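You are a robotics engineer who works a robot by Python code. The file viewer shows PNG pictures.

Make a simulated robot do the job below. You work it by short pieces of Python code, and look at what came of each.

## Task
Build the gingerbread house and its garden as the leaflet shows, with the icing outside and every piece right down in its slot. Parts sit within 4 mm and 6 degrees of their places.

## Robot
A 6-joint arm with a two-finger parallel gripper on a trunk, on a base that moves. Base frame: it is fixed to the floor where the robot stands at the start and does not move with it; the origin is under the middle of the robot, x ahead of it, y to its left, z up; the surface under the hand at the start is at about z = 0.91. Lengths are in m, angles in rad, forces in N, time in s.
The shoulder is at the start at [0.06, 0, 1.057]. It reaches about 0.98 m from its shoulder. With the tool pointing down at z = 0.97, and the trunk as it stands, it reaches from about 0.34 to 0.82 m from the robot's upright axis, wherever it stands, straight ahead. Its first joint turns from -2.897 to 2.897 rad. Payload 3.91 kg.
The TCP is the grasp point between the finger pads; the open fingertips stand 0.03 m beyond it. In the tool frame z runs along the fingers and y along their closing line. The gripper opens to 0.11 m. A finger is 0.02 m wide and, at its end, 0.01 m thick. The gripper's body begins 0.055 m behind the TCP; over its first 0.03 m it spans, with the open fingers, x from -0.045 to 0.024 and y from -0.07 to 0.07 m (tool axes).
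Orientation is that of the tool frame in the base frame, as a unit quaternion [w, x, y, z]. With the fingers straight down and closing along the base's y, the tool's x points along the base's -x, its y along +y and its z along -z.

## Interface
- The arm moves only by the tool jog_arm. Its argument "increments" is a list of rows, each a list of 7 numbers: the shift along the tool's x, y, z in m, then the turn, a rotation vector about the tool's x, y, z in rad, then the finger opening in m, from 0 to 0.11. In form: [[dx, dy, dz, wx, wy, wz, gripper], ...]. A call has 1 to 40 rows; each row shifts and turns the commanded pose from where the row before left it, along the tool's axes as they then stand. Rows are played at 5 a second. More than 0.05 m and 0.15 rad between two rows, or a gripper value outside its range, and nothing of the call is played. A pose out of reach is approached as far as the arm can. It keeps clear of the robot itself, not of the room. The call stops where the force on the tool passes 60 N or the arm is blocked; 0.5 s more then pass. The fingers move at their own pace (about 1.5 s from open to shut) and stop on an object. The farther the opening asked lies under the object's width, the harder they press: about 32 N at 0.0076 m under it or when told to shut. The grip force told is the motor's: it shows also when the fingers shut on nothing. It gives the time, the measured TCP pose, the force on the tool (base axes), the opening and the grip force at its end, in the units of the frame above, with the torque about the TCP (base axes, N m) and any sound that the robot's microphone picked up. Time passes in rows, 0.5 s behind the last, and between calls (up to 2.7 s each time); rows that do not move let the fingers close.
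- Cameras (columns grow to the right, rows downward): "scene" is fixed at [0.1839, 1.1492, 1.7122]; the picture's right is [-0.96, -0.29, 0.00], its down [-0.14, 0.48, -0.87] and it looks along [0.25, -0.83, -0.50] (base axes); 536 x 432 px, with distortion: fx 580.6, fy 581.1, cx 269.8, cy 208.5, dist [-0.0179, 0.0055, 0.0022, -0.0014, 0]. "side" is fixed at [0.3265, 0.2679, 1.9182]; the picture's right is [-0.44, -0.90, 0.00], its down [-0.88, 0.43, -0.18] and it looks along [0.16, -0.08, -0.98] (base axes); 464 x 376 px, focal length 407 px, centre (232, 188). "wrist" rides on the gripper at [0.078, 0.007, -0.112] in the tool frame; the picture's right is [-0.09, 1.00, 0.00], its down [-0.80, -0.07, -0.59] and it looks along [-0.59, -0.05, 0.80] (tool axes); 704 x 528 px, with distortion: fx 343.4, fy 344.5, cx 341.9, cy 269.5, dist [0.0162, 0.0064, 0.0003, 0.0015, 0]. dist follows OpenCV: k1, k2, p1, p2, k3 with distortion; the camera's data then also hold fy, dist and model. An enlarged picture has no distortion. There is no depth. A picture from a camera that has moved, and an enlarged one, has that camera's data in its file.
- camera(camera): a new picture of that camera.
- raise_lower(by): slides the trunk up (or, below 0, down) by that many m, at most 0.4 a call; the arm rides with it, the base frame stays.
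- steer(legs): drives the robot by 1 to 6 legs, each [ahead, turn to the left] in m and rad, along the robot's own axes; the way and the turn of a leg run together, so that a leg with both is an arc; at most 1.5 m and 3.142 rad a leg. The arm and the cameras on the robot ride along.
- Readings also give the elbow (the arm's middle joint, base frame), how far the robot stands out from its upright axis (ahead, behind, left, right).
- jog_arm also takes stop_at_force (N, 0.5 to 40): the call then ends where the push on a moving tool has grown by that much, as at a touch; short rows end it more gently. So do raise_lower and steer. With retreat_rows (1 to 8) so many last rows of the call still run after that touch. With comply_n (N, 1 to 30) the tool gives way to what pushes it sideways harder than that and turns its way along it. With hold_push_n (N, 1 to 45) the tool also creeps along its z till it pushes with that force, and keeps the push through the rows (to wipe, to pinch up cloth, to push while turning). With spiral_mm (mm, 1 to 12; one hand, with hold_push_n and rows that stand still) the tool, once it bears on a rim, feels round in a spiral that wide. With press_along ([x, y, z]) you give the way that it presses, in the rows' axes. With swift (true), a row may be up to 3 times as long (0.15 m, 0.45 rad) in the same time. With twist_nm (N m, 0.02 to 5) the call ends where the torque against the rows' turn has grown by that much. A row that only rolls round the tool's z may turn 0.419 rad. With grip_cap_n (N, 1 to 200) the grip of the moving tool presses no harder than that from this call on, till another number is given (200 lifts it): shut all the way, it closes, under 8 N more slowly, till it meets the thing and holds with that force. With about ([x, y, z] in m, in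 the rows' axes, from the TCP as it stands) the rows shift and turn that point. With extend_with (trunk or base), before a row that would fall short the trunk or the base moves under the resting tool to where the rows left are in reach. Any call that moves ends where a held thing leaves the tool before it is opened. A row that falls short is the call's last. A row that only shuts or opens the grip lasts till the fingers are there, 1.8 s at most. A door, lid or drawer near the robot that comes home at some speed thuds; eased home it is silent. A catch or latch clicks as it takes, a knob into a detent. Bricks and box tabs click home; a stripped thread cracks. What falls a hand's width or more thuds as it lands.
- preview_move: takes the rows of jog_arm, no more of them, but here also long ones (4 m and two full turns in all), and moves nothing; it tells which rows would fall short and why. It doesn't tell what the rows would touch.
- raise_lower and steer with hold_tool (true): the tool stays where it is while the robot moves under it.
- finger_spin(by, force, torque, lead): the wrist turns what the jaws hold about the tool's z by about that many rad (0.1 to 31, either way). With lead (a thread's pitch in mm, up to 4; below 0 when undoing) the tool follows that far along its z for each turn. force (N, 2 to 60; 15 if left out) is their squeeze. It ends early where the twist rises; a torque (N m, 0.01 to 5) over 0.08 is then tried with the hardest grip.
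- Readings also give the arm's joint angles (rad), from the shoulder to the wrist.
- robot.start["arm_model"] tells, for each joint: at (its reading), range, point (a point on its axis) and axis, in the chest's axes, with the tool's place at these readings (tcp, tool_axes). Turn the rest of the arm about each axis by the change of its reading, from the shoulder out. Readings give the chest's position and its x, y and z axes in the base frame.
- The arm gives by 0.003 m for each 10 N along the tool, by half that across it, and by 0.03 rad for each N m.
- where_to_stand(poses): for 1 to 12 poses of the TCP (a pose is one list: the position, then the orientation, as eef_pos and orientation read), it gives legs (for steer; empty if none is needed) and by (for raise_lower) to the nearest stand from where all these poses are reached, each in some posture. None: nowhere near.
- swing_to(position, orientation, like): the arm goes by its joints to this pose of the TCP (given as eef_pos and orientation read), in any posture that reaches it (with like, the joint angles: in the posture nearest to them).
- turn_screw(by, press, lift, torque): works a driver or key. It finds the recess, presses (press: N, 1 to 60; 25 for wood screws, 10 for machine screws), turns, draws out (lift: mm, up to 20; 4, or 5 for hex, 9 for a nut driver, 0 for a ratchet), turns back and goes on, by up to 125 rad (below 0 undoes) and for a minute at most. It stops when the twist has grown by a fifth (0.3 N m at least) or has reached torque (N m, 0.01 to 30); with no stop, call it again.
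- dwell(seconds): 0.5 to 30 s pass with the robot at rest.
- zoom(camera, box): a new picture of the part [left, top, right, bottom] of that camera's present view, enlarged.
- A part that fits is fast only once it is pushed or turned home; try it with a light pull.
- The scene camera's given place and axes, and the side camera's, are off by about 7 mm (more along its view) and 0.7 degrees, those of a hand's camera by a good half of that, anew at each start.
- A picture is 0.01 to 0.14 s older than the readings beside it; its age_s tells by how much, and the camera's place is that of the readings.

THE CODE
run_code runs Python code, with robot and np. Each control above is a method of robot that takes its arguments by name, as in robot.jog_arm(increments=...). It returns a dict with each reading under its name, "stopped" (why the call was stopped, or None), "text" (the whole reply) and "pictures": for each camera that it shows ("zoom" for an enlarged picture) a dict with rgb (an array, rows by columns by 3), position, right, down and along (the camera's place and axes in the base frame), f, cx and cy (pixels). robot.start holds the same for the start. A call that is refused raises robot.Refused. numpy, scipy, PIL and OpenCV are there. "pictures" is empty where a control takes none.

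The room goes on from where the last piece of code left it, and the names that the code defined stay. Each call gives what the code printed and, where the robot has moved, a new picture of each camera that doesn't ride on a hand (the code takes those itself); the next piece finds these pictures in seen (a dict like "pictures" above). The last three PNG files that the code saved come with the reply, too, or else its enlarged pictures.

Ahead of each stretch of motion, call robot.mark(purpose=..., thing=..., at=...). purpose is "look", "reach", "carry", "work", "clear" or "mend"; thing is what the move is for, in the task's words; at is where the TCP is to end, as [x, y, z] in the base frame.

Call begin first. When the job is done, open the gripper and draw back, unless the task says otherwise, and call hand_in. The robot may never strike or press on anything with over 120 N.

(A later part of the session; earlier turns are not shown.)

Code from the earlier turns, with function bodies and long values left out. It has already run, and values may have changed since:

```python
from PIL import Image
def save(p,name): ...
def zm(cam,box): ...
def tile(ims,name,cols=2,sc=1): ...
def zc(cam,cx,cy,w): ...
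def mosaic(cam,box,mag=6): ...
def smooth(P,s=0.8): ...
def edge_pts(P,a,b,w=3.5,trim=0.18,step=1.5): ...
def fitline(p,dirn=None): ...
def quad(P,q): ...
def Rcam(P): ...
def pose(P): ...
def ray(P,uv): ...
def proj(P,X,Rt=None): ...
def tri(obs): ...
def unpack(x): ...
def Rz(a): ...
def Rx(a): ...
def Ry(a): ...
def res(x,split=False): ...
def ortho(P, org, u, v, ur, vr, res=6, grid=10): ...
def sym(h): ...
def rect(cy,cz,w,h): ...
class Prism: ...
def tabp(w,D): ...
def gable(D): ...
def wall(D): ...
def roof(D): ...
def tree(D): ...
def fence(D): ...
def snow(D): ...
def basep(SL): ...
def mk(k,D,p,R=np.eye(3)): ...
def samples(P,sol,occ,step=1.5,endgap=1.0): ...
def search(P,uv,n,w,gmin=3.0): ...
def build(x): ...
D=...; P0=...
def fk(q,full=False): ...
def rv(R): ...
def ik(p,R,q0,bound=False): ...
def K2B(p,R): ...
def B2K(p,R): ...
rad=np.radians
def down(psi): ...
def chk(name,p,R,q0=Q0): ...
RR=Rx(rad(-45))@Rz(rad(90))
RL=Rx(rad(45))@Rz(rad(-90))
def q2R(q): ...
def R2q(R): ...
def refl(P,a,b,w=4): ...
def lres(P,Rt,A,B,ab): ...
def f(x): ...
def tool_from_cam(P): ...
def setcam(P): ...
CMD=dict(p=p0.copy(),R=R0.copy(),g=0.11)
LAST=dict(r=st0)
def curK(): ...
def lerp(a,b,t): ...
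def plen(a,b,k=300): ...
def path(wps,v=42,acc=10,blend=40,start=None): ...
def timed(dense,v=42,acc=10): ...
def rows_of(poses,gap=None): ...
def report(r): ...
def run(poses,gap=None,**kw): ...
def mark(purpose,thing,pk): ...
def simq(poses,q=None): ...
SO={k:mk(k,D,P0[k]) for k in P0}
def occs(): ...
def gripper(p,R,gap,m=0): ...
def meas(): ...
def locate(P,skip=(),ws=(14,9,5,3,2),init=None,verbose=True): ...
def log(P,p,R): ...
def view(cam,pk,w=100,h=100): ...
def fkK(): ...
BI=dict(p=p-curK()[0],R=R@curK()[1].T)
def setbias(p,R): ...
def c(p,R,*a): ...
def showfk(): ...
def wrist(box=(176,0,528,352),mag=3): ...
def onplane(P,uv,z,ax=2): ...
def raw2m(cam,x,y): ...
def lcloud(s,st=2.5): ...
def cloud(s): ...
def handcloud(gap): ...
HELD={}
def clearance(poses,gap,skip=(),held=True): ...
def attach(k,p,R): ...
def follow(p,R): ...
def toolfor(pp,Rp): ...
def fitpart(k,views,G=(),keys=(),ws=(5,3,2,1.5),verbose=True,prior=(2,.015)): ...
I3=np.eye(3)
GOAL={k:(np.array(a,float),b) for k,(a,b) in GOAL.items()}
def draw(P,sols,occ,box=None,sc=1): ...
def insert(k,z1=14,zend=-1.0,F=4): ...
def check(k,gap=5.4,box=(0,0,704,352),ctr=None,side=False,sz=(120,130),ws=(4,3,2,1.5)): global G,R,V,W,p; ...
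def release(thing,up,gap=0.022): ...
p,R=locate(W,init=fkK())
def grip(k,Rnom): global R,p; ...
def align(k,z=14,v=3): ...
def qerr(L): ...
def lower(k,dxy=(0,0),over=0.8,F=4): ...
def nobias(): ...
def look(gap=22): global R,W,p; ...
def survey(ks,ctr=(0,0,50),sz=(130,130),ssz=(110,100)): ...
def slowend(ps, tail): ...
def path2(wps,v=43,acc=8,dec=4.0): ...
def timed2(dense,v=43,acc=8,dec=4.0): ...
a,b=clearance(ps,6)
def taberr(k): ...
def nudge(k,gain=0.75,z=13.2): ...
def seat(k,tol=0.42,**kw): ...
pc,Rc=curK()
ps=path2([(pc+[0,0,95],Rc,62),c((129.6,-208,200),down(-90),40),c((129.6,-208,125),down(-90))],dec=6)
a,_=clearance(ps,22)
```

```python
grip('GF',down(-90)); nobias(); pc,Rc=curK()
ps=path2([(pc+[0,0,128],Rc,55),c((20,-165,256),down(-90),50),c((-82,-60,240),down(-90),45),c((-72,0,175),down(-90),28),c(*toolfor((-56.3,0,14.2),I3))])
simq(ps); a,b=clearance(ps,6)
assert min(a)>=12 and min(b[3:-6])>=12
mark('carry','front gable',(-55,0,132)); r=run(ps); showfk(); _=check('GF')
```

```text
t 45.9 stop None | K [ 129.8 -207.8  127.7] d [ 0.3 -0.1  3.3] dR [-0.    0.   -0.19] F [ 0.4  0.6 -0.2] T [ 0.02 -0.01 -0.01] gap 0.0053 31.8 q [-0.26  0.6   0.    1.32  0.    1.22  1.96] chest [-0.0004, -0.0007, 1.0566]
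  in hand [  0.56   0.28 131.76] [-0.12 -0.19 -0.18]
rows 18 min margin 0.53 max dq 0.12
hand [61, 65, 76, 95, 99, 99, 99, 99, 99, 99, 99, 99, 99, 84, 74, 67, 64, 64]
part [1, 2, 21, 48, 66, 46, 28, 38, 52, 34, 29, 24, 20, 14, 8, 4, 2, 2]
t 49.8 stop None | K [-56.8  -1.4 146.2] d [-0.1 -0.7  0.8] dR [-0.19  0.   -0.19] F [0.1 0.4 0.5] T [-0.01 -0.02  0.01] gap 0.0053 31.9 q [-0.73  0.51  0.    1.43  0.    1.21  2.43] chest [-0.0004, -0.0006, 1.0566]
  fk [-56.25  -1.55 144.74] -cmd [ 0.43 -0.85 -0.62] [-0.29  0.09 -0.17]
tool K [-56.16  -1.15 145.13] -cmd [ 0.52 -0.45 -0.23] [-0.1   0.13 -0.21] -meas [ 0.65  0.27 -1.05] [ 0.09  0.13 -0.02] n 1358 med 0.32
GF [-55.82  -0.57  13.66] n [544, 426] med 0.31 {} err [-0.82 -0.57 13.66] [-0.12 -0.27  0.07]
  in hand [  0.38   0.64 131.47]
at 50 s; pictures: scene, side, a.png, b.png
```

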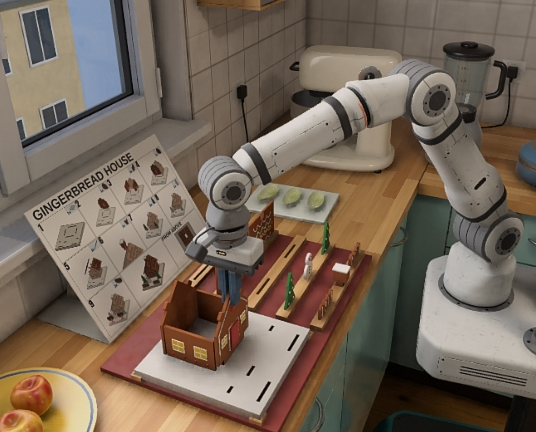

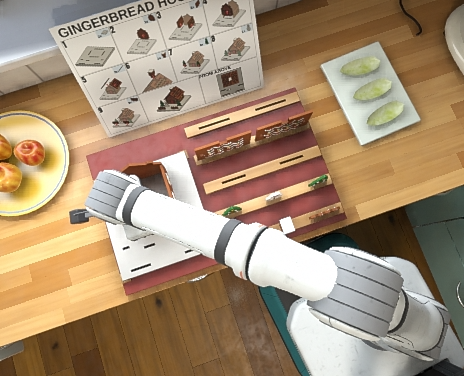

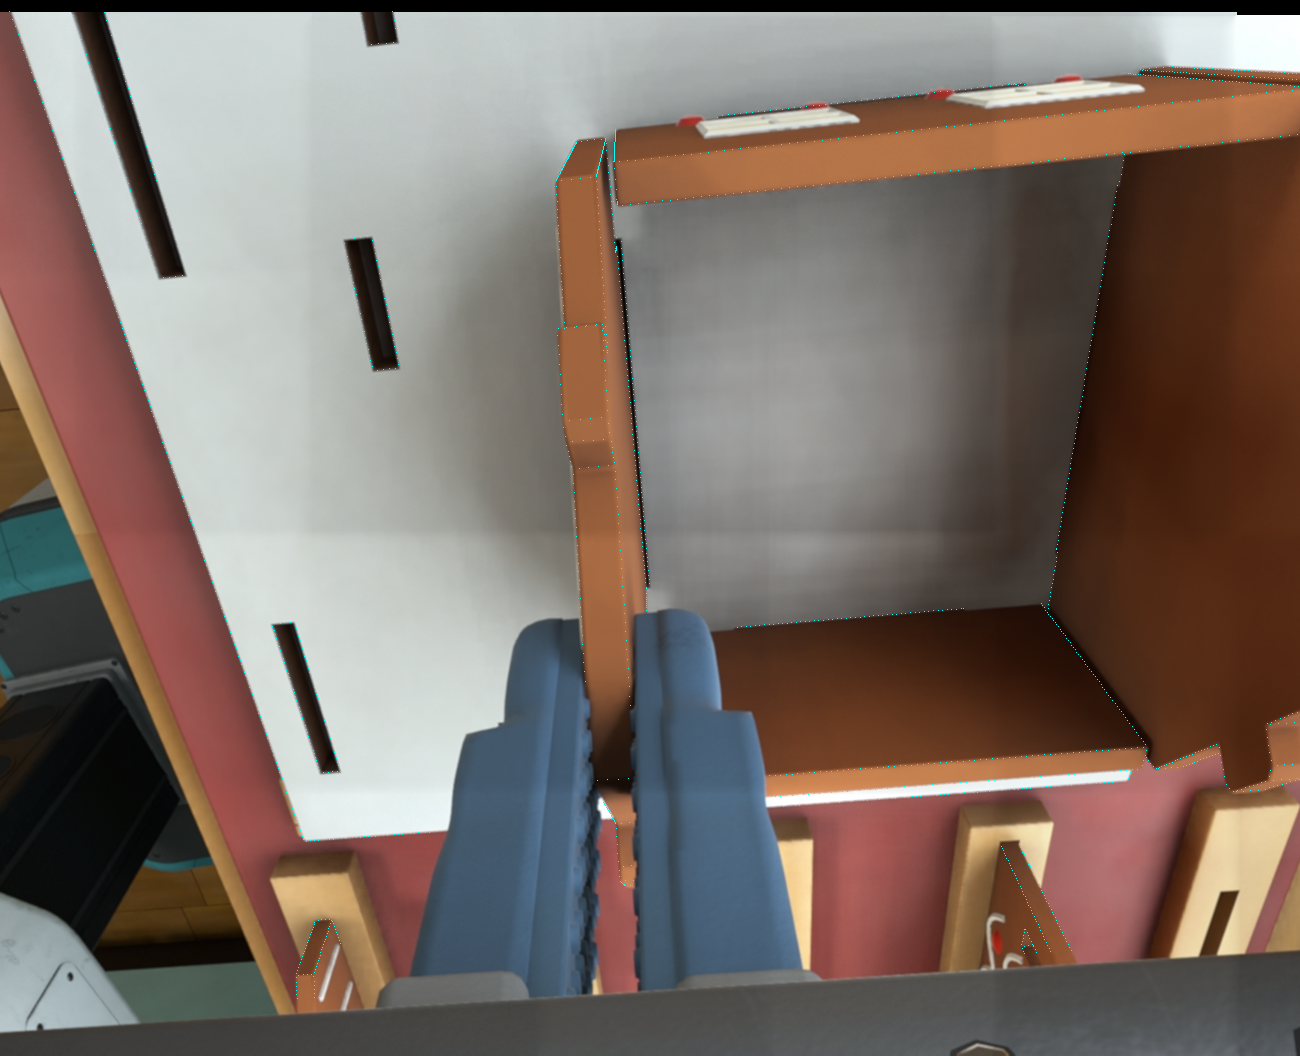

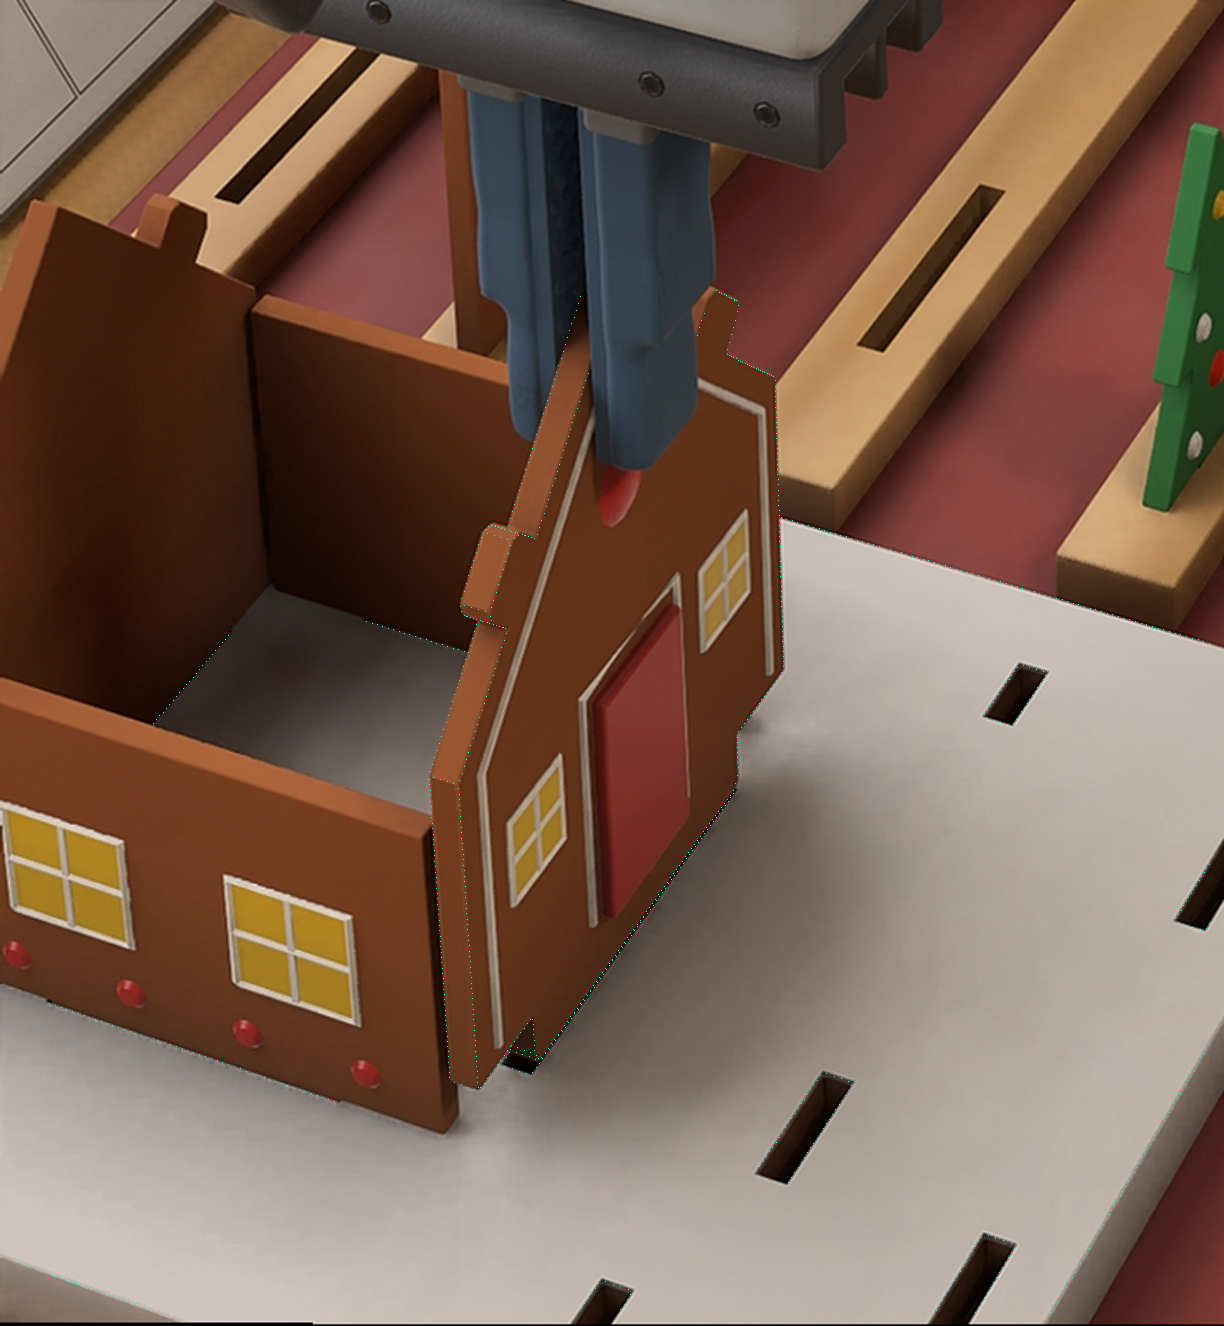

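```python
print(seat('GF'))
```

```text
tab [-0.77 -0.6   1.66] across 0.81 along 0.60
t 50.2 stop None | K [-56.6  -1.  146. ] d [-0.5 -0.7  1.1] dR [-0.19  0.   -0.14] F [-0.7  0.2 -0.5] T [-0.01 -0.03  0.  ] gap 0.0053 32.1 q [-0.73  0.51  0.    1.42  0.    1.21  2.43] chest [-0.0004, -0.0006, 1.0566]
tool K [-55.89  -0.72 144.93] -cmd [ 0.22 -0.47  0.03] [-0.08  0.11 -0.15] -meas [ 0.68  0.27 -1.05] [ 0.11  0.11 -0.01] n 1356 med 0.34
GF [-55.53  -0.1   13.58] n [546, 422] med 0.20 {} err [-0.53 -0.1  13.58] [-0.1  -0.28  0.08]
  in hand [  0.38   0.61 131.35]
  tab [-0.47 -0.12  1.58] across 0.53 along 0.12
t 50.8 stop None | K [-55.6   0.8 146.2] d [0.2 0.9 1.7] dR [-0.19  0.   -0.08] F [-0.6 -0.7 -1.6] T [0.01 0.   0.  ] gap 0.0053 31.7 q [-0.73  0.51  0.    1.42  0.    1.21  2.43] chest [-0.0003, -0.0005, 1.0566]
tool K [-54.8   -0.1  144.45] -cmd [ 0.95  0.06 -0.07] [-0.09  0.09 -0.09] -meas [ 0.78 -0.85 -1.73] [ 0.09  0.09 -0.01] n 1296 med 0.39
GF [-54.42   0.55  13.06] n [543, 408] med 0.22 {} err [ 0.58  0.55 13.06] [-0.09 -0.24  0.11]
  in hand [  0.43   0.6  131.38]
  tab [0.63 0.53 1.06] across 0.71 along 0.53
t 51.4 stop None | K [-56.5   0.9 146.7] d [-0.3  1.5  2.2] dR [-0.19  0.    0.  ] F [-0.3  0.8 -2. ] T [-0.01  0.03  0.  ] gap 0.0053 32.6 q [-0.73  0.51  0.    1.42  0.    1.21  2.43] chest [-0.0005, -0.0006, 1.0566]
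tool K [-55.58  -0.65 144.96] -cmd [ 0.64 -0.09  0.44] [-0.08  0.1  -0.01] -meas [ 0.93 -1.58 -1.72] [ 0.11  0.09 -0.01] n 1340 med 0.38
GF [-55.22   0.11  13.61] n [546, 417] med 0.22 {} err [-0.22  0.11 13.61] [-0.05 -0.24  0.09]
  in hand [  0.5    0.58 131.34]
t 53.5 stop None | K [-57.5  -0.2 133. ] d [-1.3  0.4  2.1] dR [-0.18 -0.16  0.  ] F [ 0.8  0.9 -0.9] T [ 0.03 -0.12 -0.03] gap 0.0053 32.0 q [-0.73  0.52  0.    1.44 -0.    1.18  2.43] chest [-0.0003, -0.0006, 1.0566]
  fk [-55.05  -0.75 132.07] -cmd [ 1.17 -0.2   1.16] [-0.14 -0.18  0.02]
tool K [-55.49  -0.5  132.03] -cmd [0.74 0.06 1.12] [-0.06  0.12 -0.05] -meas [ 1.99 -0.3  -0.95] [ 0.12  0.28 -0.05] n 1190 med 0.39
GF [-55.02   0.18   0.75] n [451, 403] med 0.26 {} err [-0.02  0.18  0.75] [-0.11 -0.31  0.12]
  in hand [  0.38   0.73 131.28]
True
at 53 s; pictures: scene, side, a.png, b.png
```

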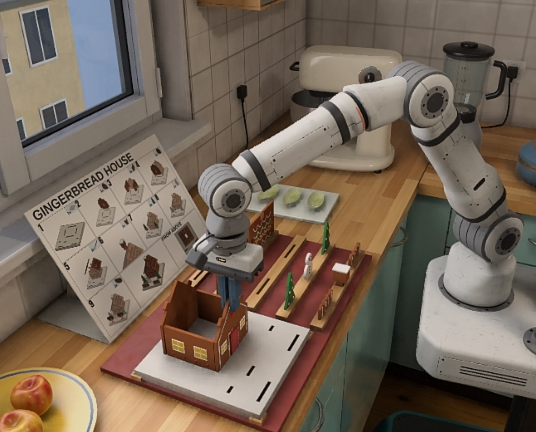

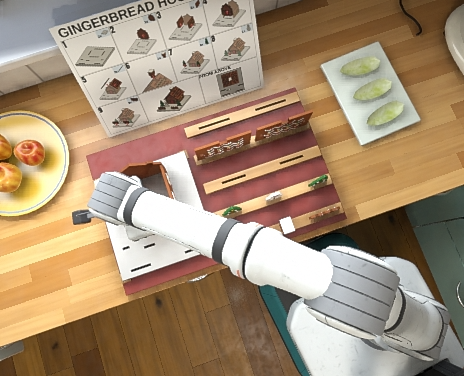

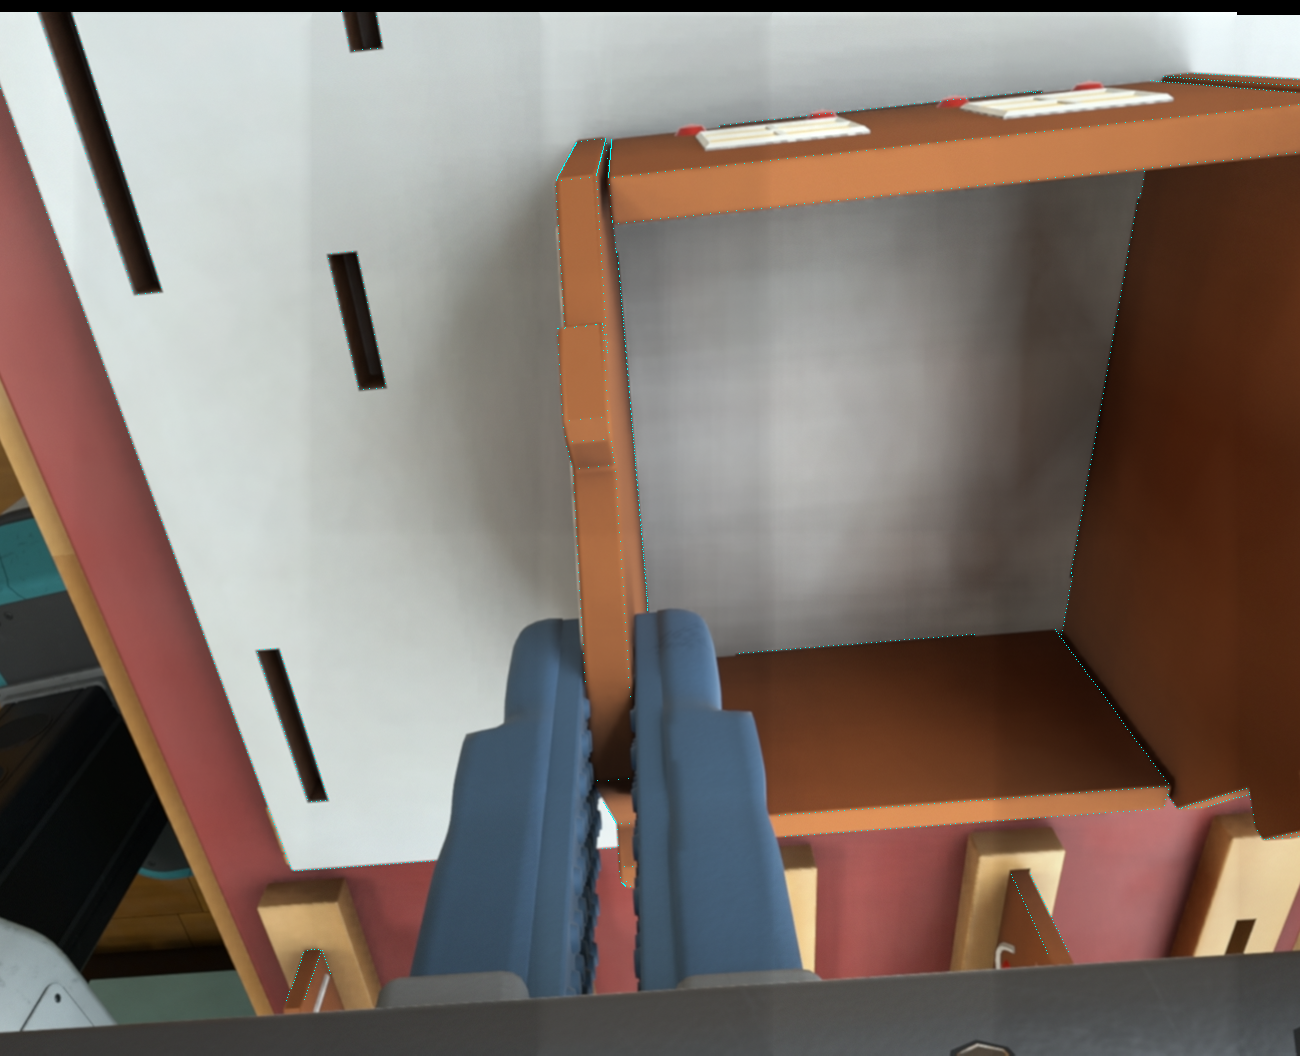

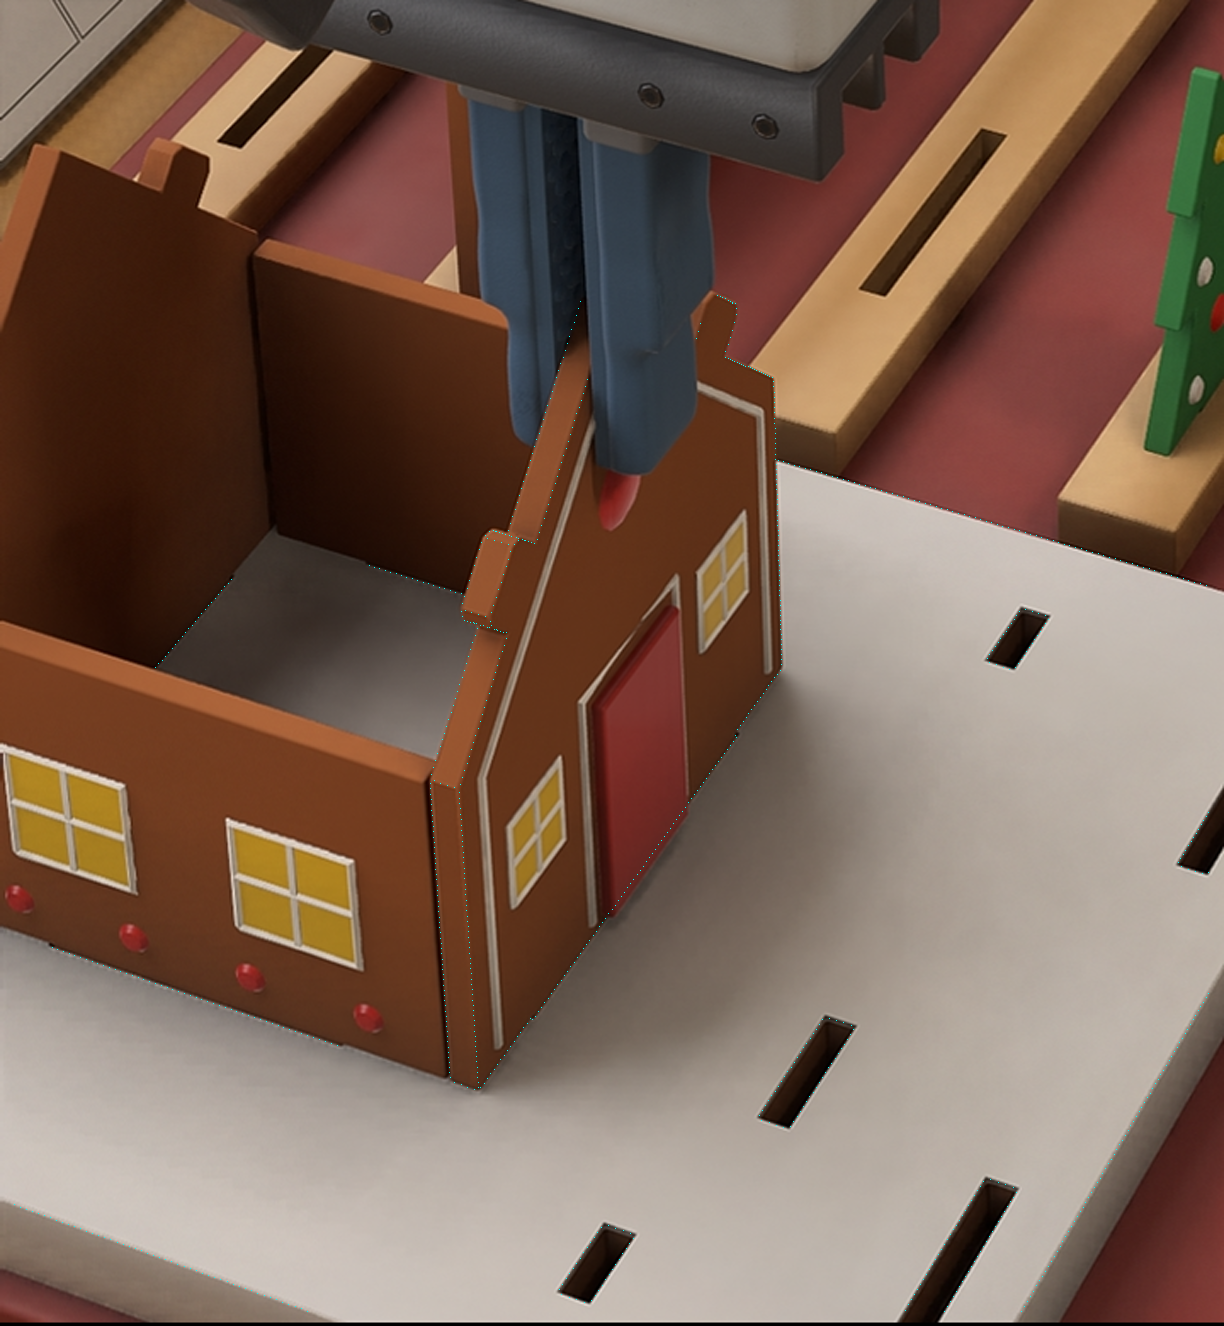

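```python
APEX=np.array([0,0.25,129.75])
GOAL['R1']=(APEX+RR@[-2.7,0,-0.3],RR); GOAL['R2']=(APEX+RL@[-2.7,0,-0.3],RL)
Rg1=Rx(rad(-25))@down(-90); pg1=np.array([0,22,-15.5])-30*Rg1[:,2]
import copy
sv=(dict(CMD),dict(HELD),dict(BI)); HELD.clear(); nobias(); pc,Rc=curK()
t1=P0['R1']+pg1-0.4*Rg1[:,1]
def reachR1():
    pc,Rc=curK(); return path2([(pc+[0,0,62],Rc,28),c((35,-140,185),Rx(rad(-20))@down(-90),40),c(t1-42*Rg1[:,2],Rg1,18),c(t1,Rg1)],dec=6)
ps=reachR1(); simq(ps); clearance(ps,22)
pb,Rb=K2B(*ps[-1]); CMD.update(p=pb,R=Rb); attach('R1',t1,Rg1); q=ik(pb,Rb,LAST['r']['joint angles'])[0]
nR=RR@[-1,0,0]; nL=RL@[-1,0,0]
def carryR1():
    pc,Rc=curK(); g=GOAL['R1'][0]
    return path2([(pc+[0,0,60],Rc,38),c(*toolfor(g+62*nR,RR),34),c(*toolfor(g+12.5*nR,RR))],v=38)
ps=carryR1(); simq(ps,q); clearance(ps,6); 
e=[c(*toolfor(GOAL['R1'][0]+h*nR,RR)) for h in(8,4,0)]; e+=[(e[-1][0]-d*e[-1][1][:,2],e[-1][1]) for d in (10,20,40,60)]; simq(e,q); clearance(e,16,held=False)
CMD.update(sv[0]); HELD.update(sv[1]); BI.update(sv[2])
```

```text
rows 13 min margin 0.50 max dq 0.08
hand [7, 7, 10, 29, 45, 67, 79, 55, 23, 7, 7, 7, 7]
rows 22 min margin 0.33 max dq 0.10
hand [35, 43, 57, 72, 67, 66, 70, 63, 58, 56, 59, 66, 58, 49, 45, 47, 49, 29, 16, 11, 11, 11]
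part [0, 4, 14, 17, 22, 29, 36, 45, 55, 55, 54, 54, 52, 50, 50, 50, 50, 32, 17, 7, 3, 2]
rows 7 min margin 0.20 max dq 1.32
hand [11, 11, 11, 11, 11, 16, 33]
at 53 s; pictures: none, as the robot has not moved
```

```python
release('front gable',[0,0,50]); nobias()
ps=reachR1(); print(robot.preview_move(increments=rows_of(ps)[0])['text'])
assert LAST['r']['finger_gap']>0.018
mark('reach','roof panel',t1); r=run(ps); showfk(); look(); _=survey(['GB','GF','W1','W2'])
print(t1,np.degrees(rv(R@Rg1.T)))
```

```text
t 54.0 stop None | K [-57.5  -0.1 132.9] d [-1.3  0.5  2. ] dR [-0.18 -0.16  0.  ] F [-0.9  0.3 -0.4] T [ 0.02 -0.02  0.  ] gap 0.0224 0.1 q [-0.73  0.52  0.    1.44 -0.    1.18  2.43] chest [-0.0004, -0.0006, 1.0566]
every row is in reach
t 57.1 stop None | K [  54.3 -172.5   93. ] d [-0.1  0.5 -0.2] dR [-0.14  0.09 -0.07] F [-0.5 -1.   0.2] T [ 0.01  0.01 -0.03] gap 0.0224 0.0 q [-0.5   0.63  0.    1.42 -0.36  1.37  2.32] chest [-0.0004, -0.0007, 1.0566]
  fk [  54.53 -172.75   92.11] -cmd [ 0.19  0.24 -1.08] [0.03 0.11 0.  ]
tool K [  54.41 -173.25   91.47] -cmd [ 0.07 -0.26 -1.73] [ 0.12  0.32 -0.07] -meas [ 0.12 -0.73 -1.51] [ 0.26  0.23 -0.  ] n 769 med 0.67
GB [55.14  0.42  0.18] n [470, 511] med 0.20 {} err [0.14 0.42 0.18] [0.06 0.06 0.05]
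GF [-55.17   0.27   0.15] n [552, 603] med 0.21 {} err [-0.17  0.27  0.15] [0.18 0.14 0.04]
W1 [-0.36 56.79 -0.38] n [338, 257] med 0.20 {} err [-0.36 -0.21 -0.38] [0.03 0.03 0.01]
W2 [ -0.37 -57.14  -0.29] n [201, 318] med 0.19 {} err [-0.37 -0.14 -0.29] [0.1  0.08 0.08]
[  54.4371 -173.2905   93.7921] [ 0.1169  0.321  -0.0676]
at 57 s; pictures: scene, side, a.png, s1.png, s2.png
```

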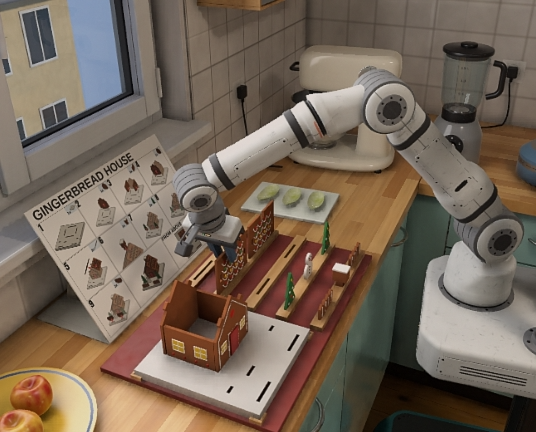

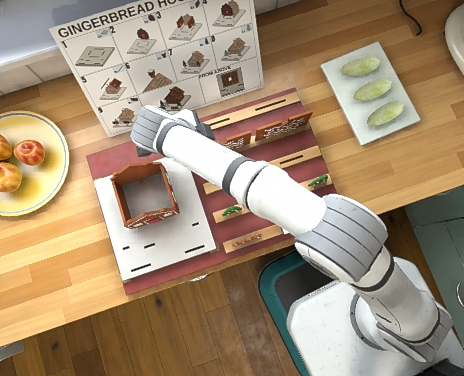

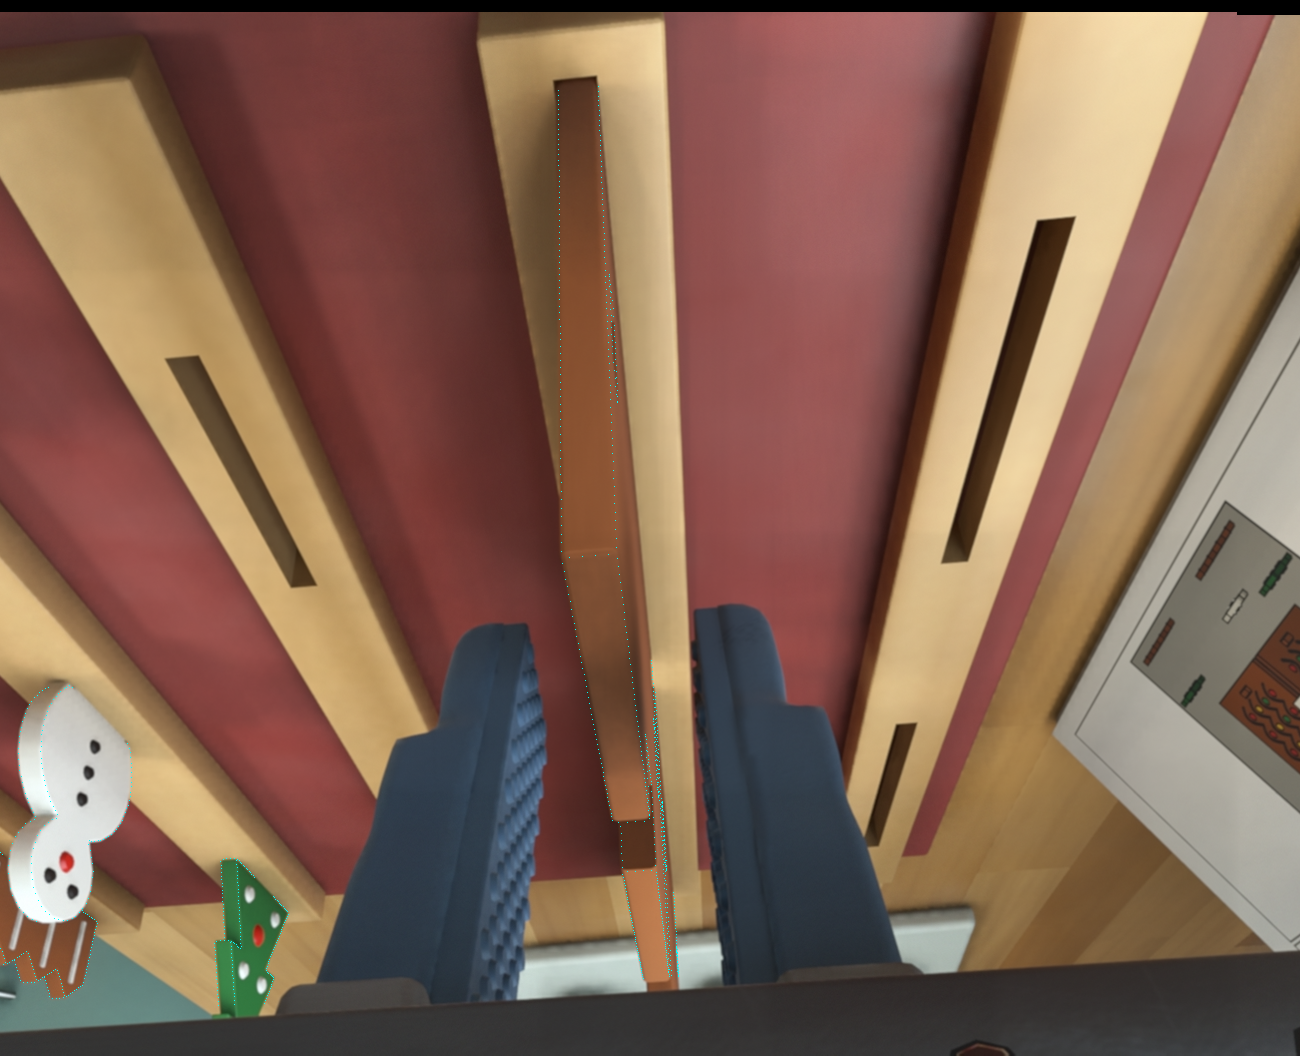

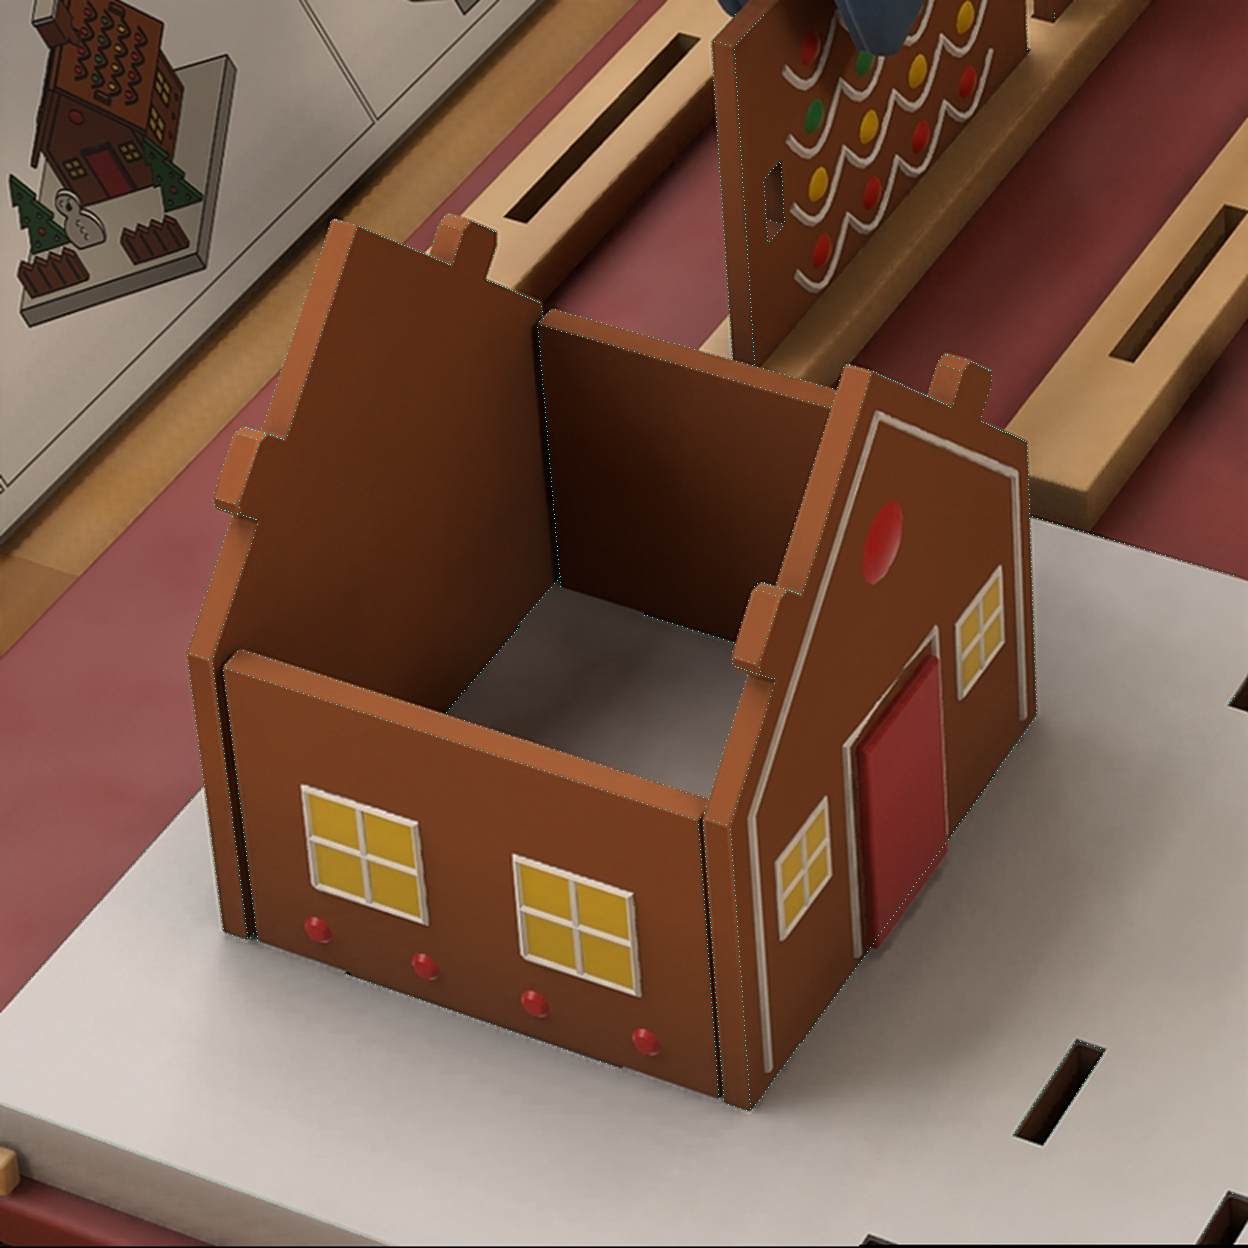

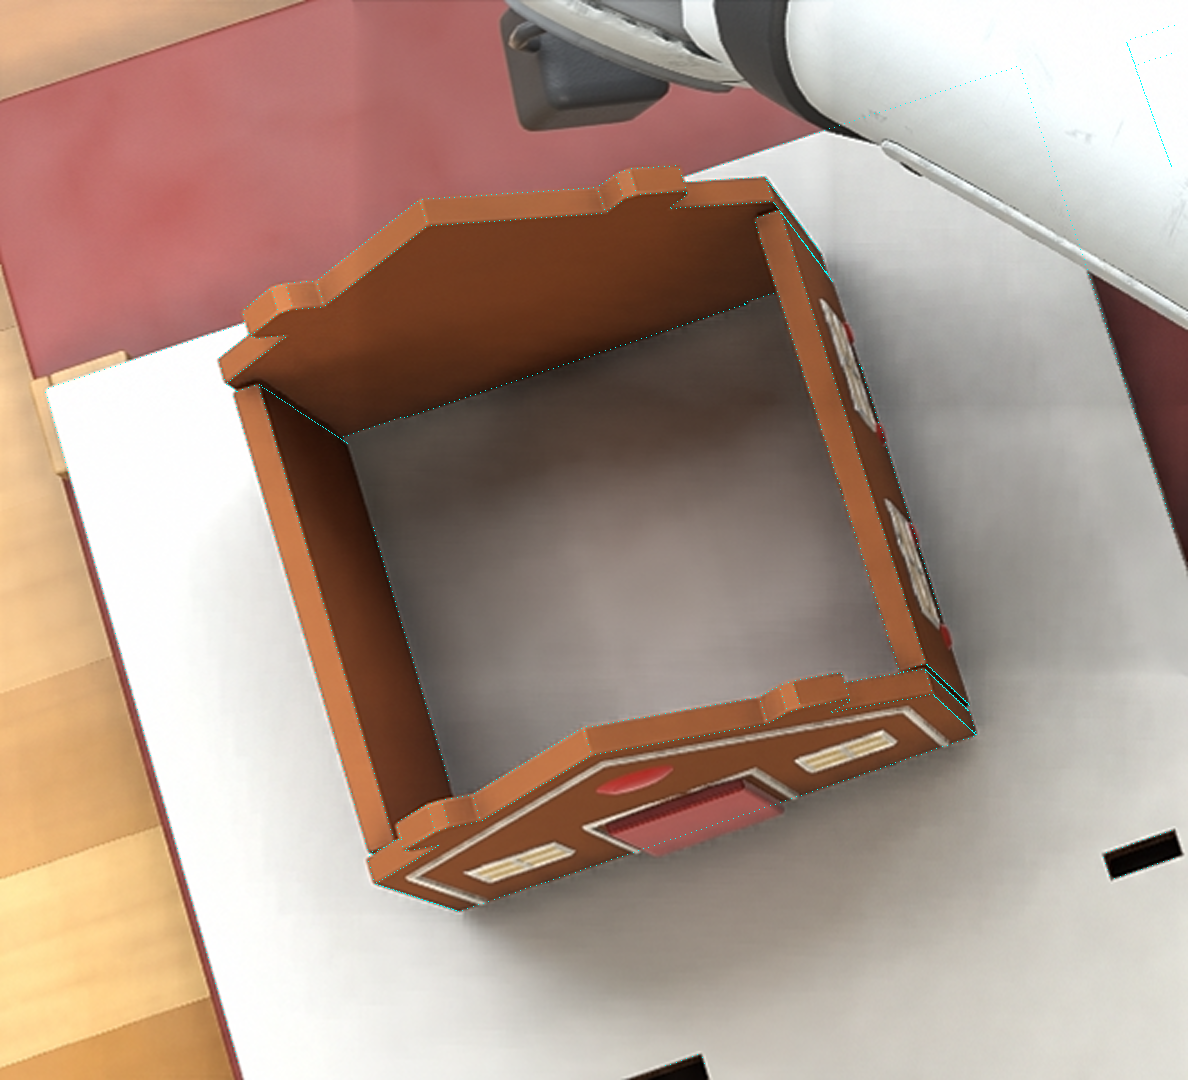

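```python
grip('R1',Rg1); nobias(); pc,Rc=curK(); g=GOAL['R1'][0]
ps=path2([(pc+[0,0,62],Rc,38),c(*toolfor(g+62*nR,RR),34),c(*toolfor(g+15*nR,RR))],v=38)
assert simq(ps)>0.1; a,b=clearance(ps,6); t=robot.preview_move(increments=rows_of(ps)[0])['text']; print(t); assert 'every row' in t
mark('carry','roof panel',toolfor(g,RR)[0]); r=run(ps); showfk(); vs=check('R1',side=True,sz=(140,130))
def rooferr(k):
    s_=SO[k]; sg=1 if k=='R2' else -1; out=[]
    for gk in('GF','GB'):
        gb=SO[gk]; A=gb.p+gb.R@[0,0,D['ga']]; u=np.array([0,sg,-1])/2**.5; lug=A+u*(D['l0']+D['l1'])/2
        hs=[s_.p+s_.R@[2.7,y,-D['hs']] for y in(55,-55)]; h=min(hs,key=lambda h:abs(h[0]-lug[0])); n=np.array([0,sg,1])/2**.5
        out.append([(h-lug)[0],(h-lug)@u,(h-lug)@n])
    out=np.array(out); print('hole-lug (x, down-slope, normal): front',out[0].round(2),'back',out[1].round(2)); return out
rooferr('R1')
```

```text
t 57.9 stop None | K [  53.7 -171.8   94.1] d [-0.6  1.2  0.9] dR [-0.14  0.09 -0.07] F [-0.2 -0.5  0.7] T [ 0.01 -0.01 -0.02] gap 0.0052 31.4 q [-0.5   0.63  0.    1.42 -0.36  1.37  2.32] chest [-0.0004, -0.0006, 1.0566]
  in hand [-27.56   0.28  23.1 ] [-0.32 -0.12  0.07]
rows 22 min margin 0.33 max dq 0.10
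hand [35, 43, 57, 73, 69, 67, 72, 64, 59, 57, 59, 66, 58, 49, 44, 46, 49, 31, 17, 11, 10, 10]
part [1, 7, 14, 16, 22, 28, 36, 44, 54, 56, 55, 54, 53, 51, 51, 51, 51, 35, 19, 10, 6, 5]
every row is in reach
t 62.6 stop None | K [-35.5  -4.2 150.2] d [-0.7  1.5  1.9] dR [-0.09 -0.17 -0.26] F [-0.7 -0.5  0.3] T [ 0.06  0.02 -0.01] gap 0.0054 31.7 q [-0.93  0.74  0.    1.22 -0.75  1.66  1.  ] chest [-0.0005, -0.0006, 1.0566]
  fk [-34.25  -5.12 148.4 ] -cmd [0.57 0.64 0.13] [-0.1  -0.22 -0.35]
tool K [-35.29  -4.85 148.04] -cmd [-0.48  0.9  -0.23] [-0.14 -0.12 -0.4 ] -meas [ 0.19 -0.63 -2.14] [-0.05  0.05 -0.13] n 1006 med 0.40
R1 [ -0.62 -10.67 142.56] n [383, 394, 276] med 0.40 {} err [-0.62 -8.8  11.11] [ 0.19 -0.04 -0.31]
  in hand [-28.16   0.    21.74]
hole-lug (x, down-slope, normal): front [-0.92 -2.14 13.44] back [-1.05 -1.45 14.2 ]
at 63 s; pictures: scene, side, a.png, b.png, c.png
```

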